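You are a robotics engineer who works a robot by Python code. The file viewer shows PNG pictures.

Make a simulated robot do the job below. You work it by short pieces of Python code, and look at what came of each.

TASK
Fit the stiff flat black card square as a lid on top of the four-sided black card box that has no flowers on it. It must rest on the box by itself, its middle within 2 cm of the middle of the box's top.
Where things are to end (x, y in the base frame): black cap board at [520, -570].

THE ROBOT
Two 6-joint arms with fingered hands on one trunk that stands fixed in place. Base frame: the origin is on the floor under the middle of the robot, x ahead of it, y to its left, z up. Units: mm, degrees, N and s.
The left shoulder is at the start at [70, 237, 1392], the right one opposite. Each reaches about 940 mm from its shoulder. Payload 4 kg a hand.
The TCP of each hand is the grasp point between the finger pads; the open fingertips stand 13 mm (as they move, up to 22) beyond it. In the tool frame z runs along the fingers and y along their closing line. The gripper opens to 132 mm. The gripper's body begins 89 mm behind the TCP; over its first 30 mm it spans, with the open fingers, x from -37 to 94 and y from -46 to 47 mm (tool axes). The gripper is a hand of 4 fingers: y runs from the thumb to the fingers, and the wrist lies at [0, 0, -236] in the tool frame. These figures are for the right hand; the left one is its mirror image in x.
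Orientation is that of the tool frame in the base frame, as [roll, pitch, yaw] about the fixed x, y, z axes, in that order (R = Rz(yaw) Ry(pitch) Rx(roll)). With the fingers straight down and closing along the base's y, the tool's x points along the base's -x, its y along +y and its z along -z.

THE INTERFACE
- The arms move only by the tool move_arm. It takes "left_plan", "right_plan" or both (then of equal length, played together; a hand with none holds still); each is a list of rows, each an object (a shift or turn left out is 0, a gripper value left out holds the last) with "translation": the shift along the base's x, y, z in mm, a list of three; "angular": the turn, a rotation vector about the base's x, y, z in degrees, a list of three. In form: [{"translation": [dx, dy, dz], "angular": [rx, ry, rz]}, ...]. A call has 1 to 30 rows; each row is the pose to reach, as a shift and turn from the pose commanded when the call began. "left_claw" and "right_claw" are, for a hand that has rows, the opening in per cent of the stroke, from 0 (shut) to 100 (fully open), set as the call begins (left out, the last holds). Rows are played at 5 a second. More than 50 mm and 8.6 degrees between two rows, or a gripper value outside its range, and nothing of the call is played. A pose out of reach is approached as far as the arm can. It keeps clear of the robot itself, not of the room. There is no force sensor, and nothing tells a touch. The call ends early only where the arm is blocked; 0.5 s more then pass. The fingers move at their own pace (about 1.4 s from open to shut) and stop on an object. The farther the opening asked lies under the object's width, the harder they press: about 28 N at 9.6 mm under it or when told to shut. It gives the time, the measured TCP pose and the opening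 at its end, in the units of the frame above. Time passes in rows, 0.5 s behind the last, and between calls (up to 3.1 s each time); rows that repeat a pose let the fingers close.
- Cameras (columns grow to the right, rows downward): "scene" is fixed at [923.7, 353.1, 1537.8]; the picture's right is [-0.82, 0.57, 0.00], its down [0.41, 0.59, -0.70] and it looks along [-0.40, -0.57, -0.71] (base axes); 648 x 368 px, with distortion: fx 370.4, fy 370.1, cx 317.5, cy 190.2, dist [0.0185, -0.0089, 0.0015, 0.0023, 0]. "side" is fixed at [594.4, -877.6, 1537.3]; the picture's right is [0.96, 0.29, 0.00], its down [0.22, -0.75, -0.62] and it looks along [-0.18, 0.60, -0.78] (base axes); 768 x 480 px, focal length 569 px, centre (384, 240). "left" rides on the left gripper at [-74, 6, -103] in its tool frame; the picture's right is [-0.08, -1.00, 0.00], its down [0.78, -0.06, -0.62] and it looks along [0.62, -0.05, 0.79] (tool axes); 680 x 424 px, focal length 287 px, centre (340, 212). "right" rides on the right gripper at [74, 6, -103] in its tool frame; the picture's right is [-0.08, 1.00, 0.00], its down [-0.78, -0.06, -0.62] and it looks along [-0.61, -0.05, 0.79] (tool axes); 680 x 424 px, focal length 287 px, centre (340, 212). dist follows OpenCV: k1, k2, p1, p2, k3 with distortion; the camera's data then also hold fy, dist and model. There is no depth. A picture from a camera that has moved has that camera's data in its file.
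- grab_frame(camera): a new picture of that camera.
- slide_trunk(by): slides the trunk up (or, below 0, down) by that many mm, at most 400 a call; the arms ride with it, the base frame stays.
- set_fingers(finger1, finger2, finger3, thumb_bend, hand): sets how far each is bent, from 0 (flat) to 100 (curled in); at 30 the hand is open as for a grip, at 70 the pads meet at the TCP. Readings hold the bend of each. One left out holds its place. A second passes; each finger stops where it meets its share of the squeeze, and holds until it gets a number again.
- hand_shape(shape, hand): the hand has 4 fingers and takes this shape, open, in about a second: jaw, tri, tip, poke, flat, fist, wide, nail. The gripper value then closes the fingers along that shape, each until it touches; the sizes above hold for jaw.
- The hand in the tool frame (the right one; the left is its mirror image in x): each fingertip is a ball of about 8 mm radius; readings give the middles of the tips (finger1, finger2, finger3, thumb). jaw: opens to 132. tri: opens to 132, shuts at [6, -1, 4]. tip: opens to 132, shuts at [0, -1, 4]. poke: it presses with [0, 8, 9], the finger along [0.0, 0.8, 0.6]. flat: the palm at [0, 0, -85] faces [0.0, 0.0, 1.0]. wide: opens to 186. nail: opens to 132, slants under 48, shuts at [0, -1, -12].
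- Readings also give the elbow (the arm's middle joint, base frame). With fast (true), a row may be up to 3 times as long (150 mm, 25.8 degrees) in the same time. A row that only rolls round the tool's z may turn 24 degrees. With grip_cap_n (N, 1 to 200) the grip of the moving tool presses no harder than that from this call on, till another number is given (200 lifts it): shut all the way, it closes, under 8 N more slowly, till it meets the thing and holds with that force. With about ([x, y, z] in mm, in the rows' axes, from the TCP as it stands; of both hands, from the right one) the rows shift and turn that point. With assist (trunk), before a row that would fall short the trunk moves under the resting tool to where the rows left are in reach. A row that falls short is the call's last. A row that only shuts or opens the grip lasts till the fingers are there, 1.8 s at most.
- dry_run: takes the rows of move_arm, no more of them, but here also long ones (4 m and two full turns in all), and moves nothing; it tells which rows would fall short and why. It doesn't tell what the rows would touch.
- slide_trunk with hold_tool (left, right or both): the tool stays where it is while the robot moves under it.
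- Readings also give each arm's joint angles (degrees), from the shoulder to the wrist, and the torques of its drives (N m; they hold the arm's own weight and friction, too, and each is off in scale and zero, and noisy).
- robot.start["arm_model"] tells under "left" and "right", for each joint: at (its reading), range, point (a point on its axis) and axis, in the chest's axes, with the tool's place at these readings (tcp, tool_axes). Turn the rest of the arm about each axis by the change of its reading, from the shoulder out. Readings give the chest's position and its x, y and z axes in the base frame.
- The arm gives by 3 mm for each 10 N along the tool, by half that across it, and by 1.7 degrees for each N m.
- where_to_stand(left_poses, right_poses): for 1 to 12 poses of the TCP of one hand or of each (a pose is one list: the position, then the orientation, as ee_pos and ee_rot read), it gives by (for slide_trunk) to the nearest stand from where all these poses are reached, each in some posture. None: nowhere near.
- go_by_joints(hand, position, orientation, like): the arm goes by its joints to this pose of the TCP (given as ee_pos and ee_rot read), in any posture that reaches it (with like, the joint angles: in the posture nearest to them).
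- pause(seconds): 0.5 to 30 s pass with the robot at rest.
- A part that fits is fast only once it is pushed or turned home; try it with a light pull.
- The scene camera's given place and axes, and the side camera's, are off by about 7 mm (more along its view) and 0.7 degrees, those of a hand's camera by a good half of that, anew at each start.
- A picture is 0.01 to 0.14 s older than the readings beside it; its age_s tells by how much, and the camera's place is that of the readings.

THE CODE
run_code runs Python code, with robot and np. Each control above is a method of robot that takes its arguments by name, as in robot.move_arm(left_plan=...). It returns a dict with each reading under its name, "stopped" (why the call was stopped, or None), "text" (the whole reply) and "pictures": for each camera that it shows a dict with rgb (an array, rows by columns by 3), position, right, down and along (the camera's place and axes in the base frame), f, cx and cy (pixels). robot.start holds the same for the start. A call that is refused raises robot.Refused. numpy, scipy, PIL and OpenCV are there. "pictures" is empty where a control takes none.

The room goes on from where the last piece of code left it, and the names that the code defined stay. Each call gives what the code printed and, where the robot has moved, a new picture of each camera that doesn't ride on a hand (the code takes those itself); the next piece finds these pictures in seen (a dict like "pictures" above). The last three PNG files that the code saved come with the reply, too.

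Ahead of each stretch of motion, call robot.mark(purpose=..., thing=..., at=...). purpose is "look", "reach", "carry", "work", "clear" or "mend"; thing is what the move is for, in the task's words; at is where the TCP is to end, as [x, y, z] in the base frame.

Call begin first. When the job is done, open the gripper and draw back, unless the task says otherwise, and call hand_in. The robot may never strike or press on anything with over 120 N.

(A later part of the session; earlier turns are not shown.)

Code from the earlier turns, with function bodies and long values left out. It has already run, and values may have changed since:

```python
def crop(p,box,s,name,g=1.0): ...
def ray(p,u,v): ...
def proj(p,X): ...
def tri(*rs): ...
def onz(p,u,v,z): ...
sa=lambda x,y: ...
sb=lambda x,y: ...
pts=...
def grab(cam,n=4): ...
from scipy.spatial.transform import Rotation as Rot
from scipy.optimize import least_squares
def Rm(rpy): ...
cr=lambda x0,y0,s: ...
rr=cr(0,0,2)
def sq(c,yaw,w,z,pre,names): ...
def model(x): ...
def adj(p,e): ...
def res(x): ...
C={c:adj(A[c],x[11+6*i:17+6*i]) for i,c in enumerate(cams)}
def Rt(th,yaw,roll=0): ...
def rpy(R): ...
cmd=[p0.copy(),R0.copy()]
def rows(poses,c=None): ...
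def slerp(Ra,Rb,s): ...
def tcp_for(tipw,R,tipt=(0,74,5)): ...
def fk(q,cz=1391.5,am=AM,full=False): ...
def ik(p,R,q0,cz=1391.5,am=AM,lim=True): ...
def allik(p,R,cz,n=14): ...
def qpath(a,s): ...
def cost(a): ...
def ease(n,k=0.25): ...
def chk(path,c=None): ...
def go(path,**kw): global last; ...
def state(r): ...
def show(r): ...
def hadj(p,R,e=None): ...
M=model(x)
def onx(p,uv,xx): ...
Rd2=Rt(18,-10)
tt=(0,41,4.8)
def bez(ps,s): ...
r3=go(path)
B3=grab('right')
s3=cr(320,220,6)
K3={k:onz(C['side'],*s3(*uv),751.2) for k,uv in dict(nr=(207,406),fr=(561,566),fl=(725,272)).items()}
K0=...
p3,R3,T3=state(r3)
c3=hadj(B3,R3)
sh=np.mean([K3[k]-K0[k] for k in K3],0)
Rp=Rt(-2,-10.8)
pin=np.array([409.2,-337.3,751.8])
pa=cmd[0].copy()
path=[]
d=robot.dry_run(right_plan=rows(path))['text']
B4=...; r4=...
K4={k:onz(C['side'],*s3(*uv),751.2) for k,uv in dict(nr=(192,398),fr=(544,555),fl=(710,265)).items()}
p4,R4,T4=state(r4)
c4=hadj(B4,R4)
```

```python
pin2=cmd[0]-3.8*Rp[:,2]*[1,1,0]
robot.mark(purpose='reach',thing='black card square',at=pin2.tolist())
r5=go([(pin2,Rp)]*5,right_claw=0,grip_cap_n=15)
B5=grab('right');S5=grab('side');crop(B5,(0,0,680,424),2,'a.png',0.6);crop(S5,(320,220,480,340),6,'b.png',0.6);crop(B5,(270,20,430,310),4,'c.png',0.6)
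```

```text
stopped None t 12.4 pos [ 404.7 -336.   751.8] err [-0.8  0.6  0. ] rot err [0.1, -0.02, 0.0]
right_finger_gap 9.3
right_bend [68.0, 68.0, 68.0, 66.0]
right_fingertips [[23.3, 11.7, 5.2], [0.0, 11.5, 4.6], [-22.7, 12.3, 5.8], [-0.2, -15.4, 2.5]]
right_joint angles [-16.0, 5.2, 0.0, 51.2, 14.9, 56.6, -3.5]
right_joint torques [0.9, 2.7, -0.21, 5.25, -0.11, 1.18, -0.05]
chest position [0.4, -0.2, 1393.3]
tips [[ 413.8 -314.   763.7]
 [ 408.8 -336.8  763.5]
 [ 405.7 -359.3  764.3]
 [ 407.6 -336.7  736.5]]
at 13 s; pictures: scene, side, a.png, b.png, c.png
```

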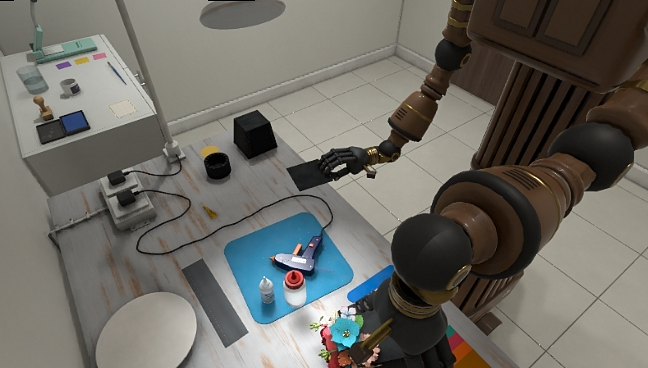

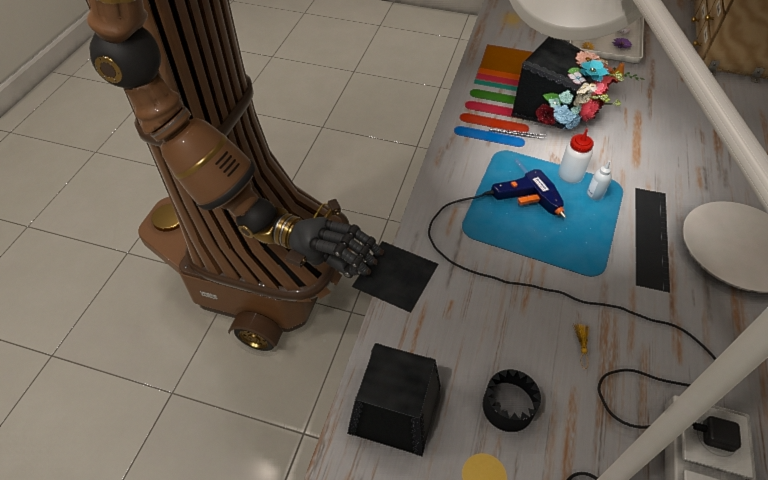

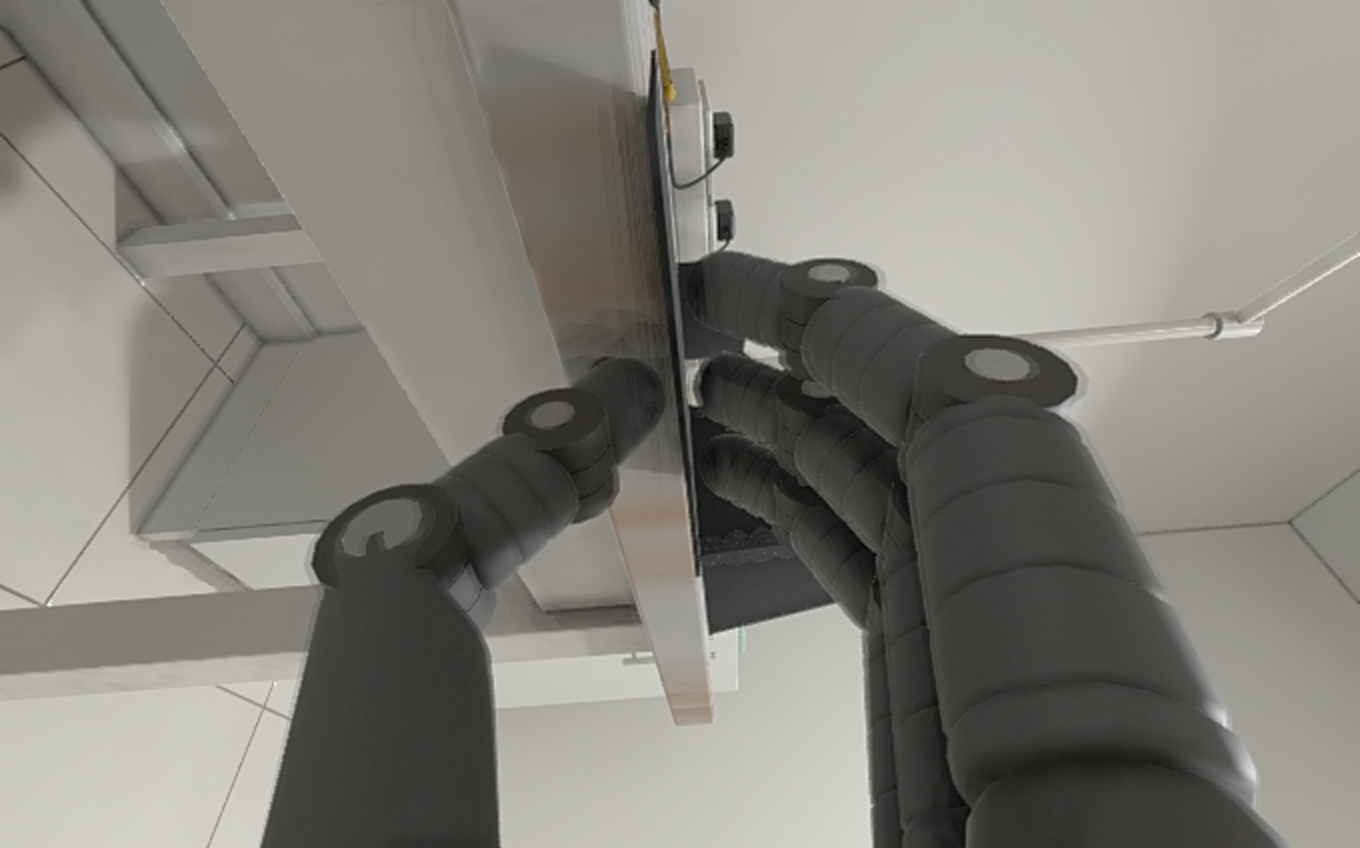

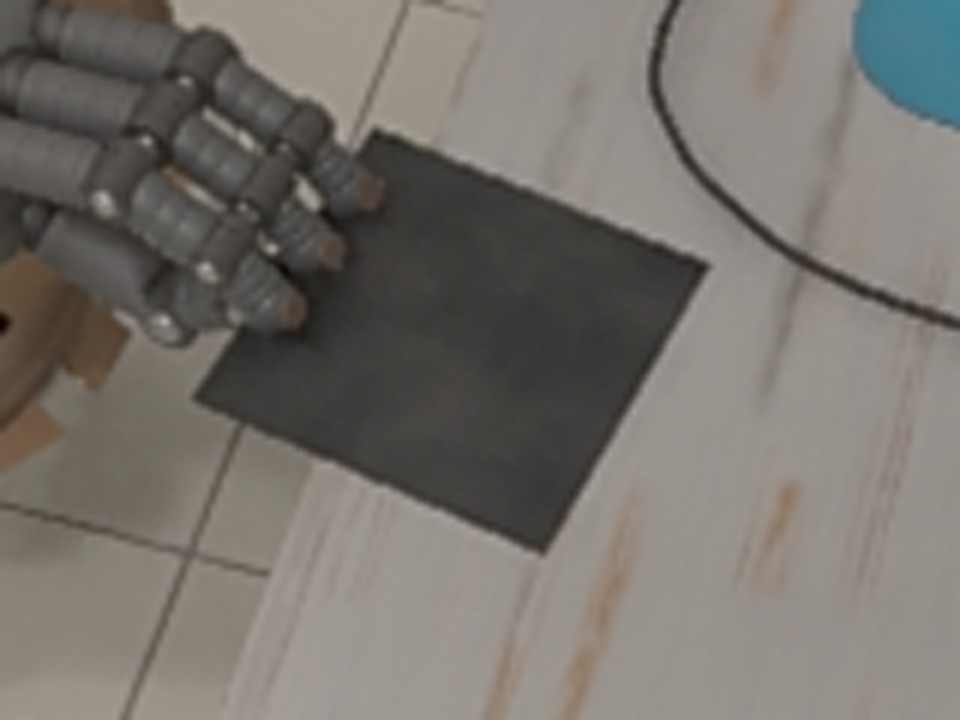

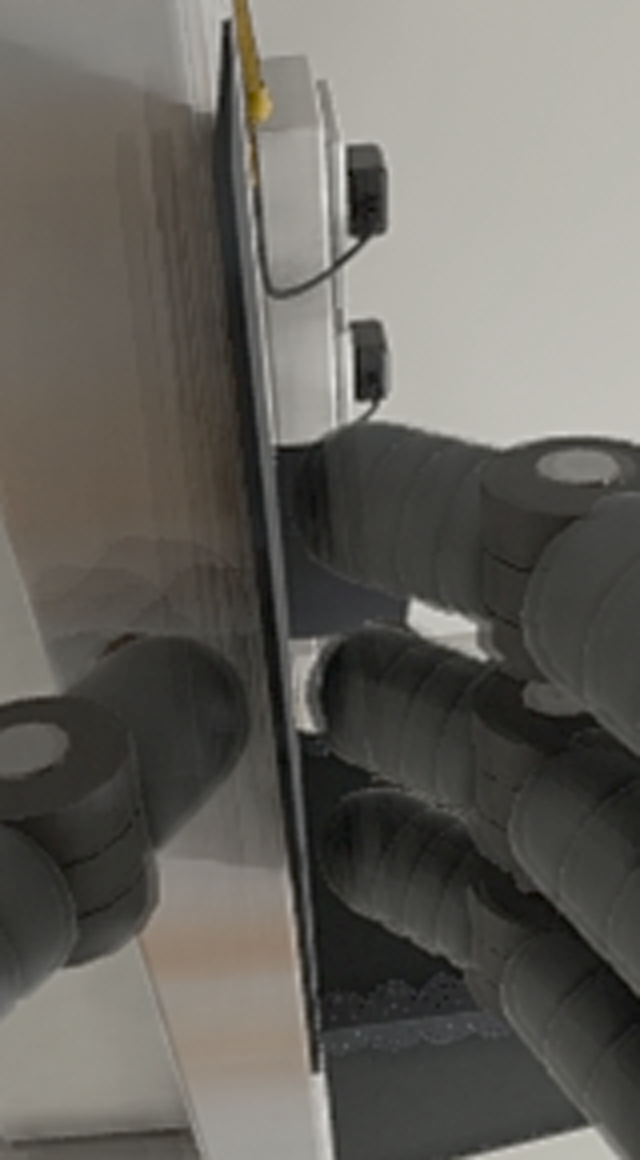

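```python
r5=robot.pause(seconds=0.5);show(r5)
B5=grab('right');S5=grab('side');crop(S5,(320,220,480,340),6,'b.png',0.6);crop(B5,(270,20,430,310),4,'c.png',0.6)
```

```text
stopped None t 13.1 pos [ 404.8 -336.1  751.9] err [-0.7  0.5  0.1] rot err [0.1, -0.02, 0.0]
right_finger_gap 0.1
right_bend [71.0, 71.0, 71.0, 70.0]
right_fingertips [[23.4, 6.3, 4.9], [-0.2, 5.9, 4.7], [-22.9, 5.4, 4.6], [0.1, -10.5, 3.7]]
right_joint angles [-16.0, 5.2, 0.0, 51.2, 14.9, 56.6, -3.5]
right_joint torques [0.85, 2.2, -0.14, 4.47, -0.05, 0.96, 0.0]
chest position [0.5, -0.1, 1393.3]
tips [[ 413.8 -314.   758.4]
 [ 409.2 -337.1  758. ]
 [ 404.8 -359.4  757.4]
 [ 408.8 -336.7  741.5]]
at 13 s; pictures: scene, side, b.png, c.png
```

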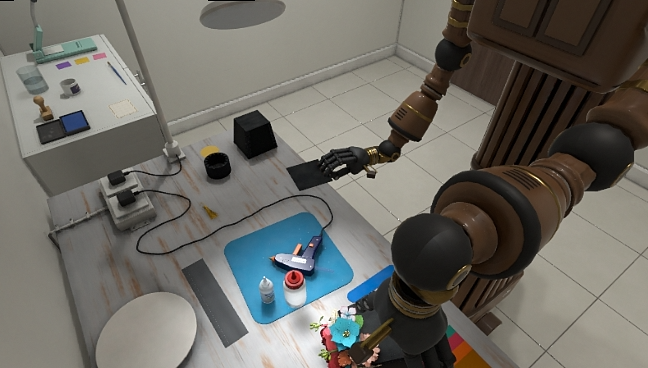

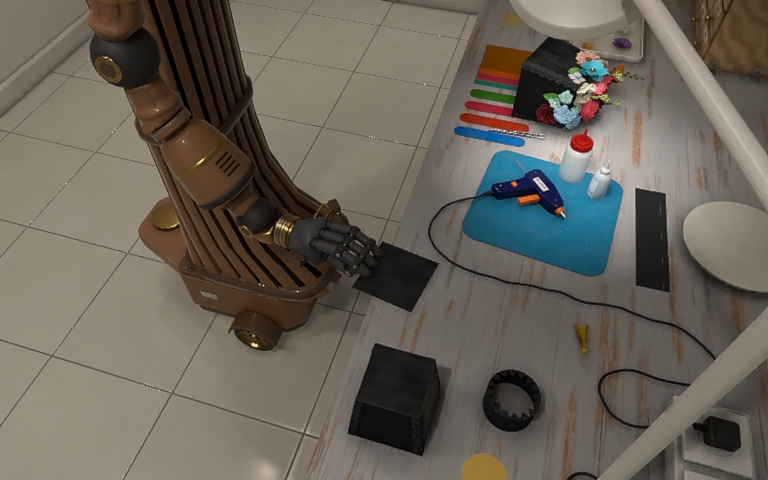

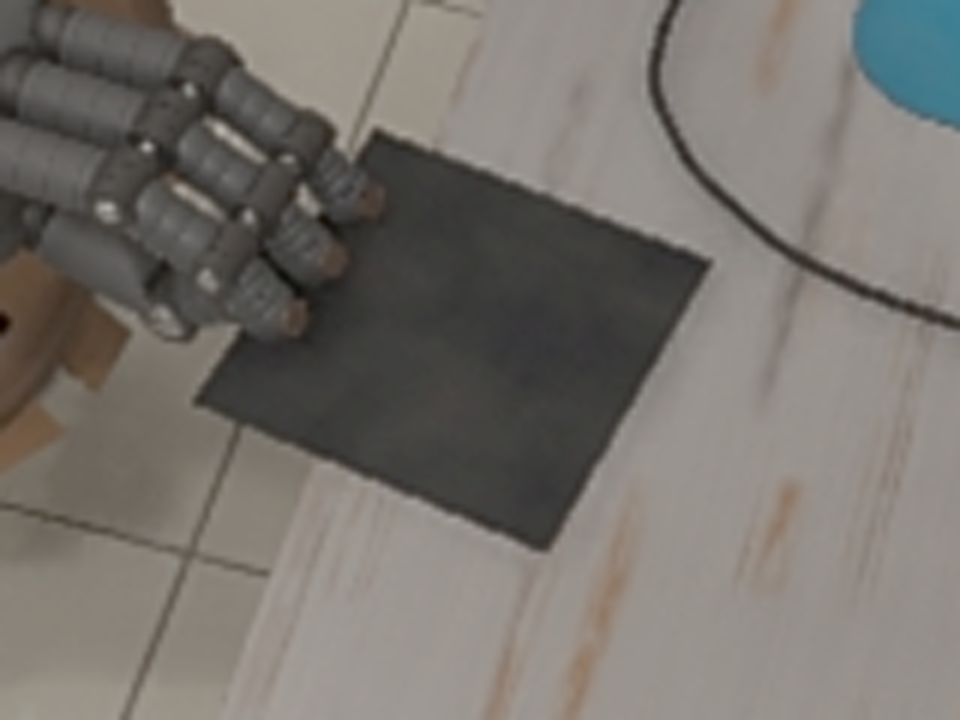

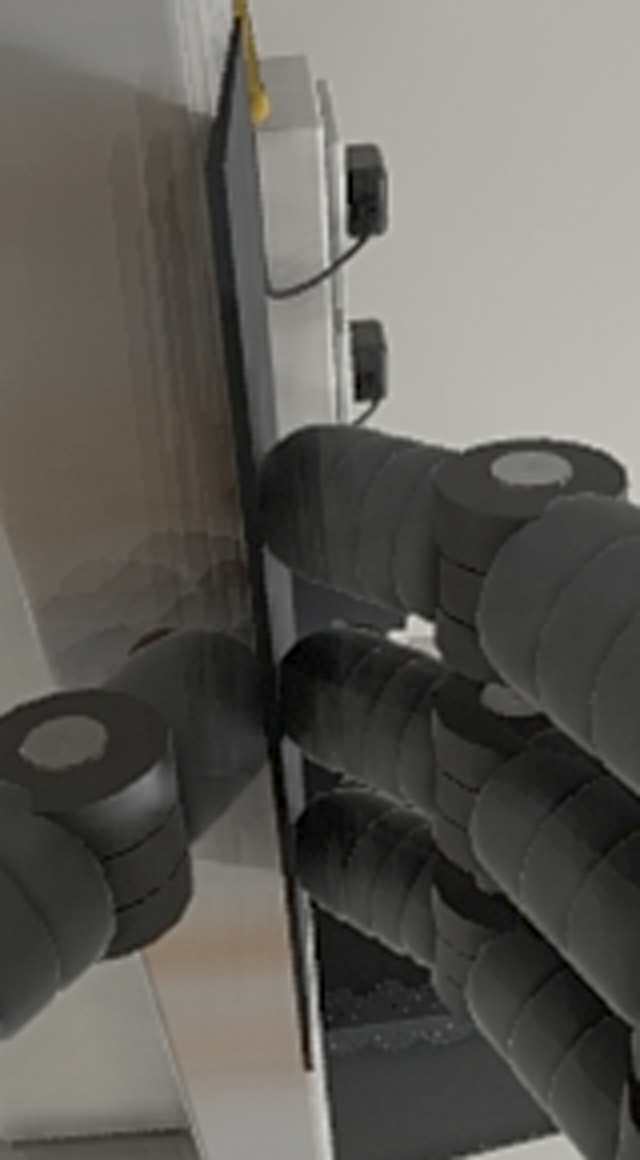

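```python
pa=cmd[0].copy();up=np.array([410,-350,830.])
path=[(bez([pa,pa+[0,0,50],up],s),slerp(Rp,Rt(-2,-9),s*s)) for s in ease(7,.4)]
print(chk(path))
robot.mark(purpose='carry',thing='black card square',at=up.tolist())
r6=go(path)
B6=grab('right');S6=grab('side');E6=grab('scene');crop(B6,(0,0,680,424),2,'a.png',0.6);crop(S6,(320,200,480,340),6,'b.png',0.6);crop(B6,(250,10,430,310),4,'c.png',0.6)
```

```text
[np.float64(16.937747901107336), np.float64(0.4861111111111114)]
stopped None t 15.8 pos [ 410.5 -348.6  830.5] err [0.5 1.4 0.5] rot err [0.17, -0.23, 0.1]
right_finger_gap 0.1
right_bend [71.0, 71.0, 71.0, 70.0]
right_fingertips [[23.3, 5.1, 5.0], [0.5, 5.3, 4.7], [-23.5, 4.1, 5.1], [0.2, -8.7, 2.5]]
right_joint angles [-27.6, 9.3, 0.0, 77.6, 20.2, 42.4, -7.1]
right_joint torques [-1.31, 1.87, -0.03, 6.06, -0.23, 1.39, 0.02]
chest position [0.9, -0.2, 1393.2]
tips [[ 418.8 -326.3  835.9]
 [ 415.  -348.8  836. ]
 [ 411.7 -372.6  834.7]
 [ 413.3 -348.8  821.9]]
at 16 s; pictures: scene, side, a.png, b.png, c.png
```

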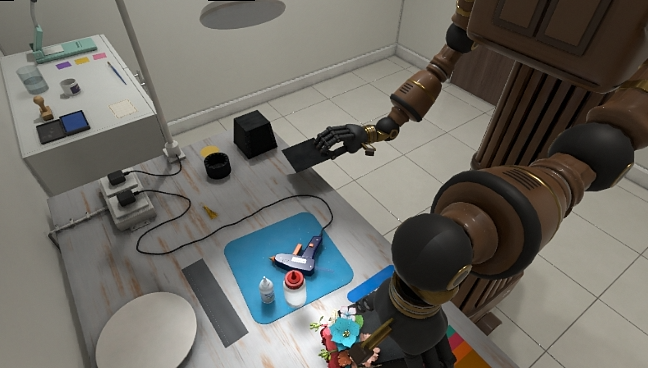

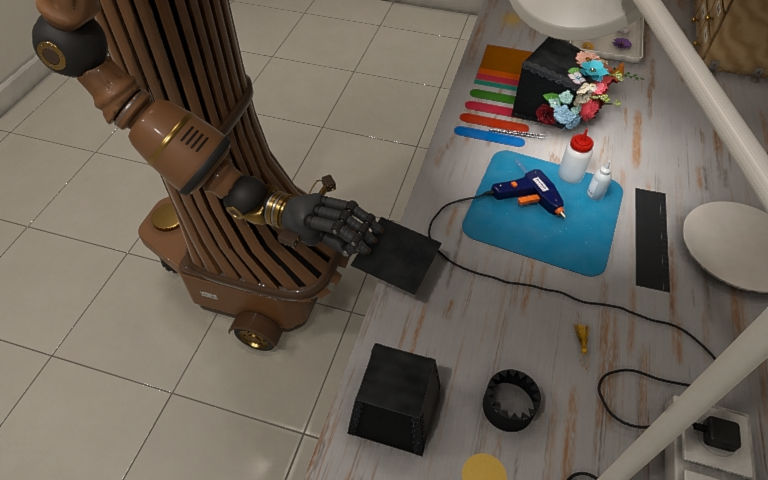

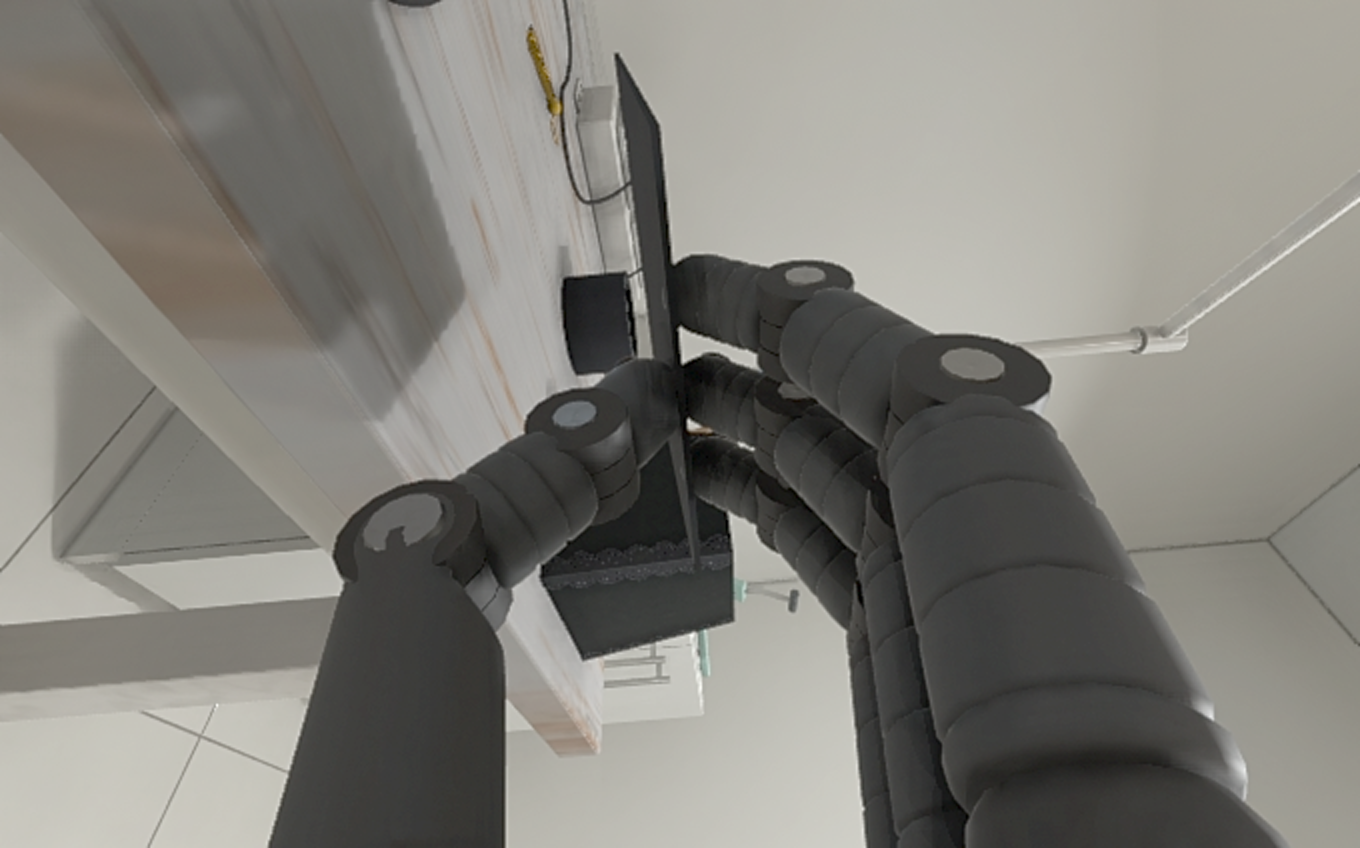

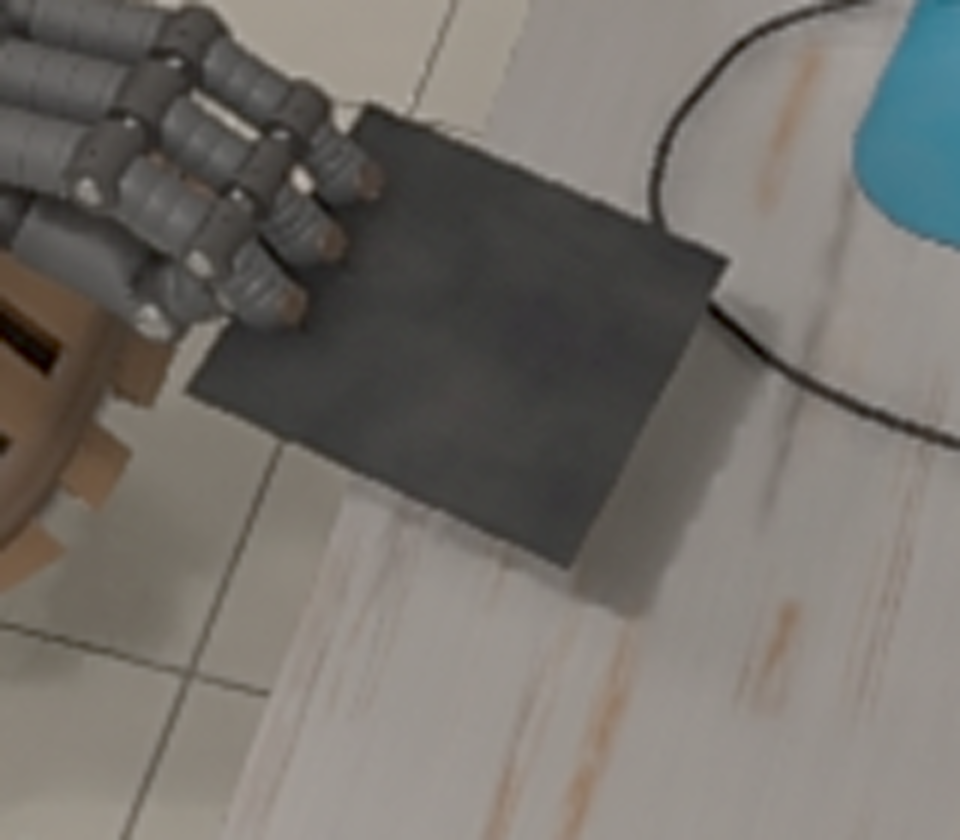

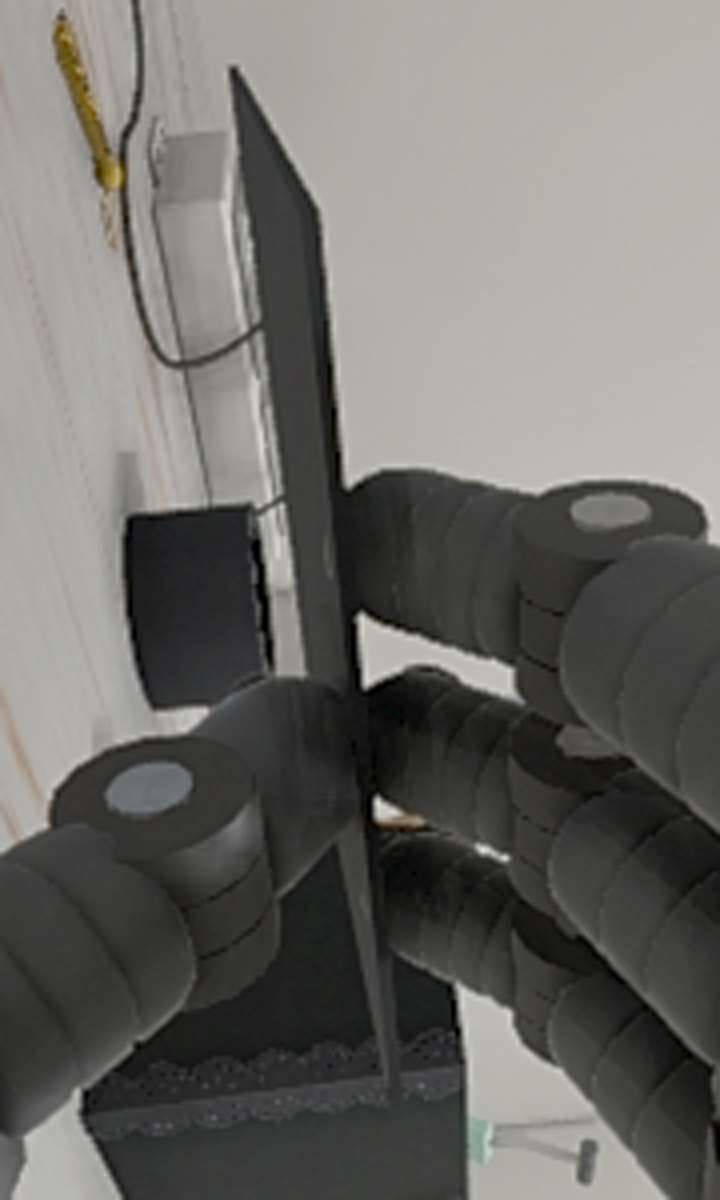

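```python
p6,R6,T6=state(r6);c6=hadj(B6,R6)
s6=cr(320,200,6);h6=cr(250,10,4)
W=109.2
loc=dict(nl=(-1,1),fl=(1,1),fr=(1,-1),nr=(-1,-1))
def cardpts(v):
    Rc=Rot.from_euler('xyz',v[3:6],degrees=True).as_matrix()
    return {k:v[:3]+Rc@np.array([a*W/2,b*W/2,0]) for k,(a,b) in loc.items()},Rc
def fitcard(ob,v0):
    f=lambda v:np.concatenate([(proj(c,cardpts(v)[0][k])[0]-uv) for c,k,uv in ob])
    s=least_squares(f,v0);print('res',s.fun);return s.x
ob=[(C['side'],k,s6(*uv)) for k,uv in dict(nl=(367,101),fl=(730,260),fr=(569,571),nr=(185,390)).items()]+[(c6,k,h6(*uv)) for k,uv in dict(fl=(233,65),nl=(314,208),nr=(395,1101)).items()]
v6=fitcard(ob,np.array([460,-355,825,0,5,-9.]));print(v6)
K6,Rc6=cardpts(v6)
for k in K6: print(k,K6[k],R6.T@(K6[k]-p6))
for k in ['top_nl','top_nr','bot_nr','bot_nl']: print(k,proj(c6,M[k])[0],)
print([rr(*u) for u in [(733,556),(733,622),(585,660),(541,573)]])
crop(B6,(255,240,385,345),8,'c.png',0.6)
```

```text
res [ 1.3  0.3  1.8  0.2  1.9 -0.1  1.2  0.7 -0.3 -0.6  0.1 -0.2  0.4  2.6]
[ 461.4 -356.   825.4    0.3    5.9   -8.4]
nl [ 415.6 -294.1  831.3] [54.7  0.7 -3.3]
fl [ 523.1 -309.9  820.1] [ 55.6 -14.7 104.8]
fr [ 507.1 -418.   819.6] [-53.6 -14.8 105.6]
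nr [ 399.6 -402.1  830.8] [-54.5   0.6  -2.5]
top_nl [365.1 277.4]
top_nr [365.7 311.7]
bot_nr [290.  331.4]
bot_nl [268.2 290.2]
[(366.25, 277.75), (366.25, 310.75), (292.25, 329.75), (270.25, 286.25)]
at 16 s; pictures: c.png
```

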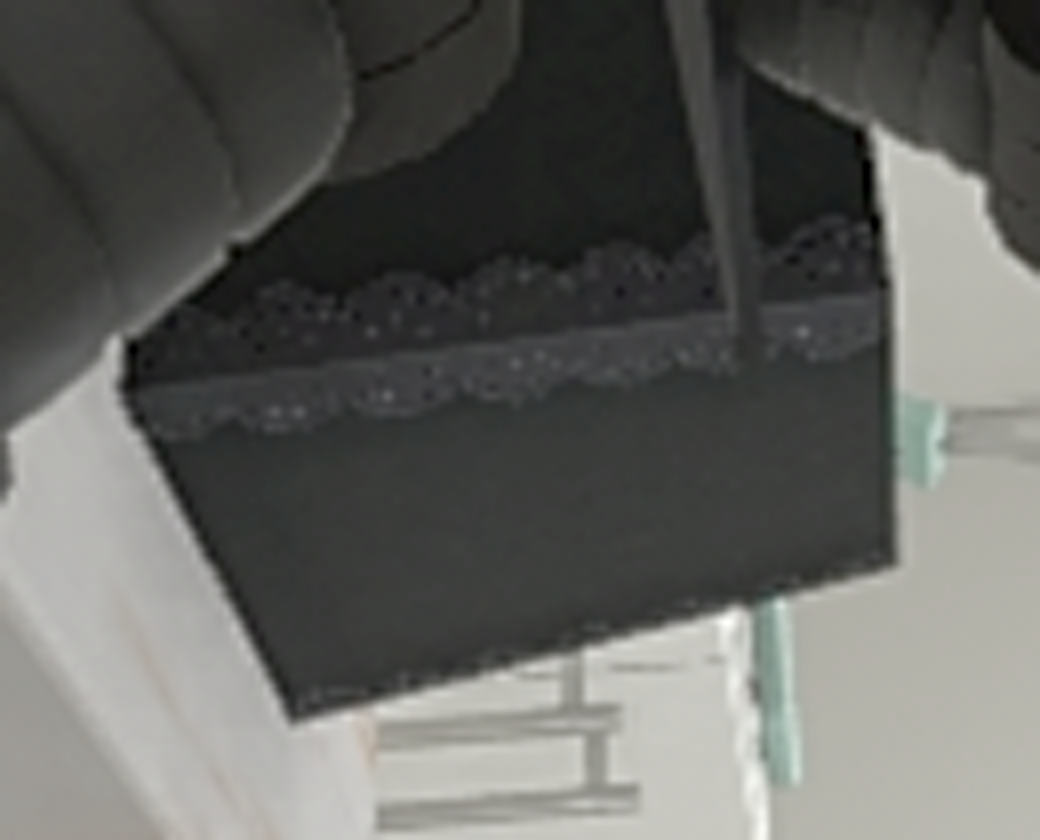

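```python
Rq=Rt(-6,-0.5);hov=np.array([460.5,-570,864.])
pa=cmd[0].copy();Ra=cmd[1].copy()
path=[(bez([pa,[414,-380,900],[450,-570,905],hov],s),slerp(Ra,Rq,min(1,s*1.25))) for s in ease(14,.3)]
for p,R in path: print(p,'far right corner',p+R@R6.T@(K6['fr']-p6))
print(chk(path)); d=robot.dry_run(right_plan=rows(path+[(np.array([463,-570,847.]),Rq),(np.array([380,-570,847.]),Rq)]))['text'];print(d)
if d.startswith('every'):
    robot.mark(purpose='carry',thing='black card square',at=hov.tolist())
    r7=go(path)
    B7=grab('right');S7=grab('side');E7=grab('scene');crop(B7,(0,0,680,424),2,'a.png',0.6);crop(S7,(310,300,470,470),6,'b.png',0.6);crop(E7,(210,85,310,175),9,'c.png',0.6)
```

```text
[ 410.3 -352.2  834.6] far right corner [ 507.  -421.4  823.6]
[ 411.2 -358.   843.1] far right corner [ 508.5 -426.3  832.5]
[ 413.2 -369.6  854.5] far right corner [ 511.4 -436.8  844.5]
[ 416.7 -389.6  867.1] far right corner [ 516.1 -455.2  858. ]
[ 421.5 -414.8  877.3] far right corner [ 522.  -478.6  869. ]
[ 426.9 -442.6  884.5] far right corner [ 528.6 -504.7  877. ]
[ 432.8 -471.2  888.6] far right corner [ 535.6 -531.6  882.1]
[ 438.9 -499.2  889.9] far right corner [ 542.8 -557.7  884.2]
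[ 444.8 -524.6  888.4] far right corner [ 549.8 -581.4  883.6]
[ 450.4 -545.9  884.3] far right corner [ 556.3 -600.8  880.3]
[ 455.1 -560.8  877.9] far right corner [ 561.3 -615.3  874.2]
[ 458.1 -567.6  871.6] far right corner [ 564.2 -622.1  867.8]
[ 459.8 -569.7  866.7] far right corner [ 565.9 -624.3  863. ]
[ 460.5 -570.   864. ] far right corner [ 566.6 -624.5  860.3]
[np.float64(29.576434867241574), np.float64(1.090952836088512)]
every row is in reach
right fingertips at the last pose, as now bent (base frame): [[384.0, -546.0, 853.0], [384.0, -569.0, 853.0], [384.0, -592.0, 853.0], [384.0, -569.0, 839.0]]
stopped None t 19.6 pos [ 460.2 -571.   864.5] err [-0.3 -1.   0.5] rot err [0.1, 0.1, -0.2]
right_finger_gap 0.1
right_bend [71.0, 71.0, 71.0, 70.0]
right_fingertips [[23.3, 5.1, 5.0], [0.5, 5.3, 4.7], [-23.5, 4.1, 5.1], [0.2, -8.7, 2.5]]
right_joint angles [-12.5, 33.3, 0.0, 49.3, 12.8, 56.5, 24.8]
right_joint torques [3.38, 12.41, -0.31, 4.49, 0.32, 1.12, -0.07]
chest position [1.0, -0.4, 1393.2]
tips [[ 464.9 -547.8  870.1]
 [ 464.3 -570.6  870.3]
 [ 464.6 -594.6  869.1]
 [ 463.6 -570.8  856.1]]
at 20 s; pictures: scene, side, a.png, b.png, c.png
```

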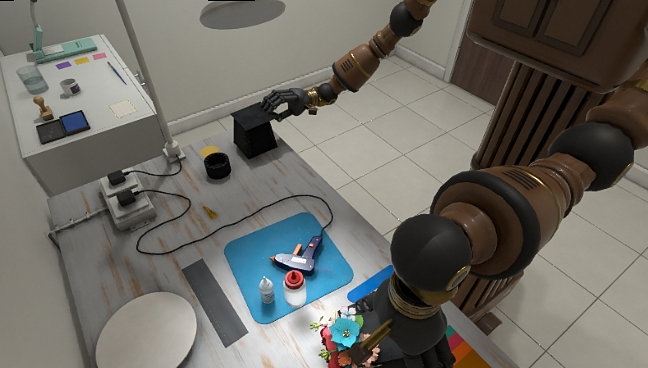

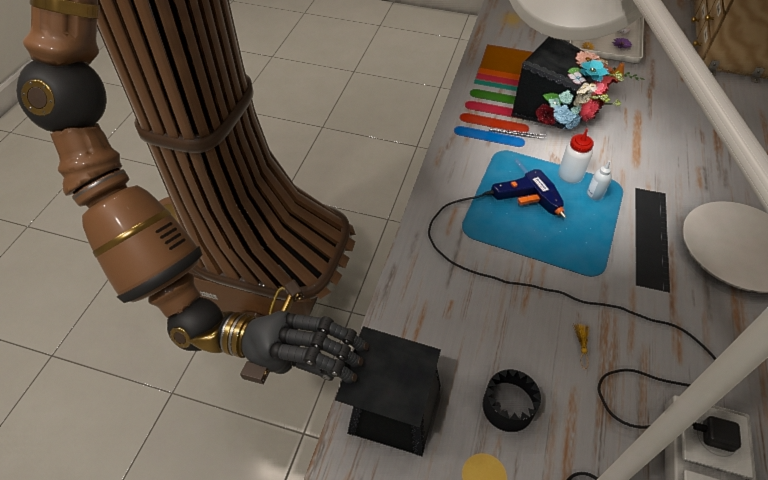

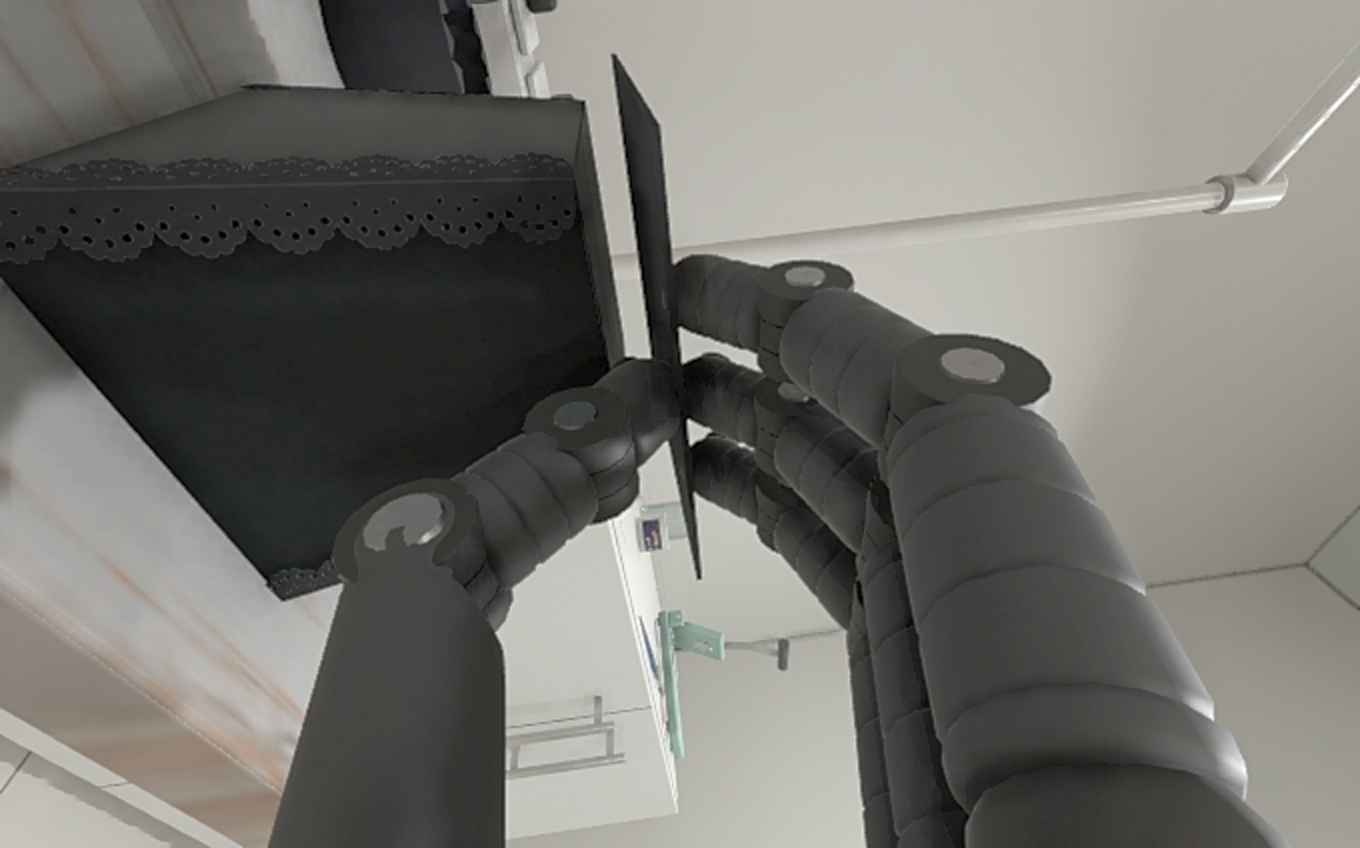

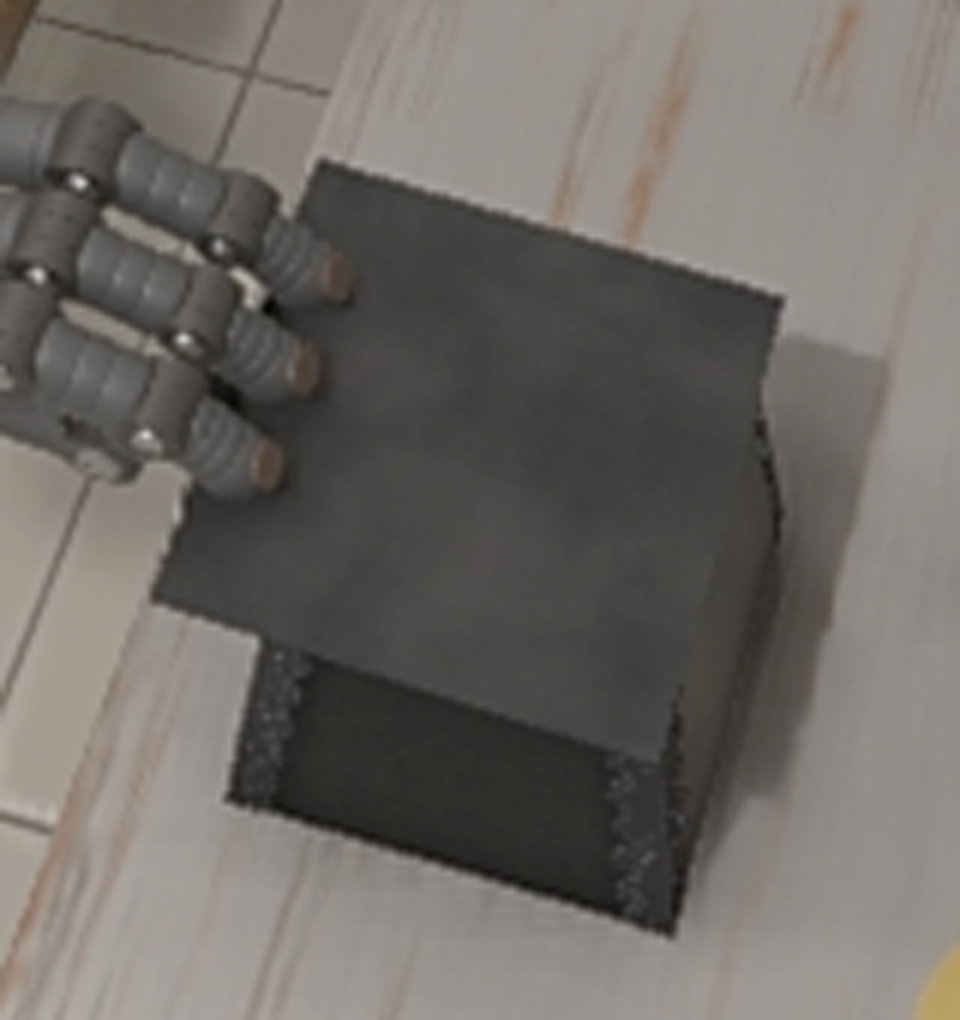

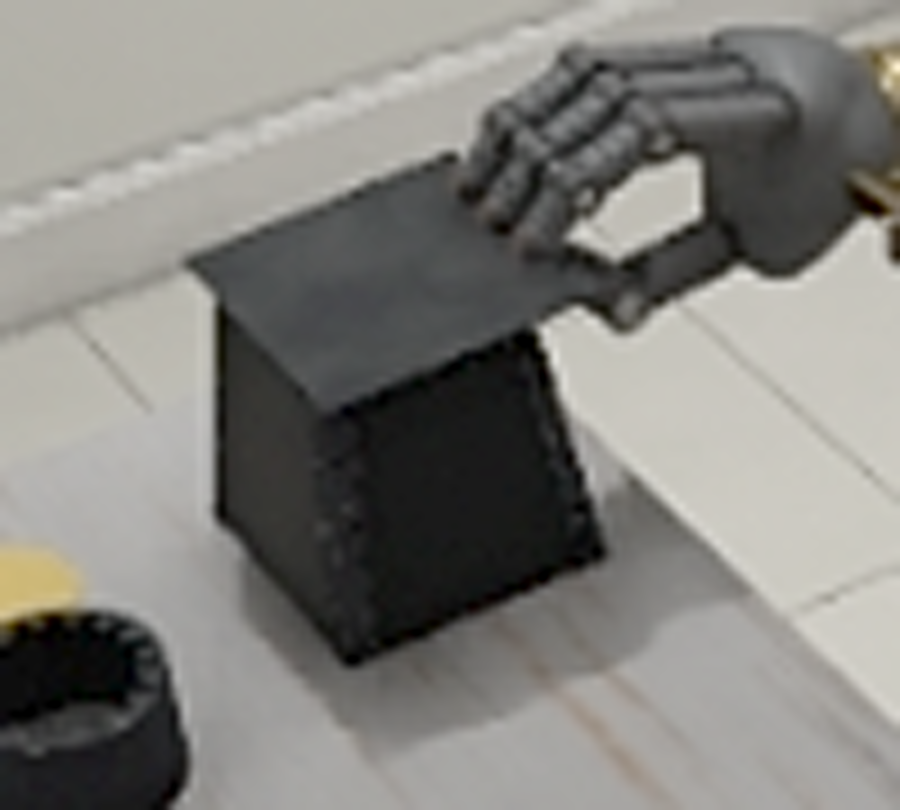

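```python
p7,R7,T7=state(r7);c7=hadj(B7,R7)
s7=cr(310,300,6);e7=cr(210,85,9)
ob=[(C['side'],k,s7(*uv)) for k,uv in dict(nl=(322,157),fl=(786,299),fr=(661,760),nr=(149,601)).items()]+[(c7,k,rr(*uv)) for k,uv in dict(fl=(614,54),nl=(659,124),nr=(700,579)).items()]+[(C['scene'],k,e7(*uv)) for k,uv in dict(fr=(184,262),fl=(327,414),nr=(452,151)).items()]
v7=fitcard(ob,np.array([512,-570,862,0,2,0.]));print(v7)
for k,uv in dict(top_nl=(575,178),top_fl=(584,101),bot_fl=(243,87),bot_nr=(283,601)).items():
    o,d=ray(c7,*rr(*uv));X=o+d*((M[k]-o)@d);print(k,proj(c7,M[k])[0]*2+.5,uv,X,X-M[k])
print('thumb',T7[3])
```

```text
res [-0.3  0.4  0.7  0.1  0.1  0.9  0.3  0.  -0.1 -0.7 -0.  -0.1  0.2  0.6 -0.  -0.5 -0.1 -0.4  0.2 -0.1]
[ 510.7 -572.1  861.7    0.     2.6   -0.4]
top_nl [565.2 173.7] (575, 178) [ 477.4 -528.7  848.8] [-0.1 -0.9  1.6]
top_fl [578.8  97.2] (584, 101) [ 560.9 -528.9  848.5] [-0.1 -1.1  1.3]
bot_fl [246.3  79.1] (243, 87) [ 572.  -517.5  748.7] [-0.9 -1.8 -1.5]
bot_nr [272.7 601.1] (283, 601) [ 466.1 -624.4  752.1] [ 0.5 -1.2  1.9]
thumb [ 463.6 -570.8  856.1]
at 20 s; pictures: none, as the robot has not moved
```

```python
pa=cmd[0].copy();put=pa+[1.5,1.5,-14.8]
path=[(pa+(put-pa)*s,Rq) for s in [.25,.55,.8,.94,1]]
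robot.mark(purpose='carry',thing='black card square',at=put.tolist())
r8=go(path)
B8=grab('right');S8=grab('side');crop(B8,(0,0,680,424),2,'a.png',0.6);crop(S8,(310,300,470,470),6,'b.png',0.6);crop(B8,(250,10,430,310),4,'c.png',0.5)
```

```text
stopped None t 20.9 pos [ 461.2 -569.6  848.8] err [-0.8 -1.1 -0.4] rot err [0.1, -0.0, -0.2]
right_finger_gap 0.1
right_bend [71.0, 71.0, 71.0, 70.0]
right_fingertips [[23.3, 5.1, 5.0], [0.5, 5.3, 4.7], [-23.5, 4.1, 5.1], [0.2, -8.7, 2.5]]
right_joint angles [-8.7, 31.5, 0.0, 42.8, 9.5, 59.8, 25.9]
right_joint torques [1.94, 12.07, -0.53, 4.01, 0.36, 0.89, 0.01]
chest position [0.5, -0.0, 1393.3]
tips [[ 465.9 -546.4  854.4]
 [ 465.3 -569.2  854.6]
 [ 465.6 -593.2  853.4]
 [ 464.6 -569.4  840.4]]
at 21 s; pictures: scene, side, a.png, b.png, c.png
```

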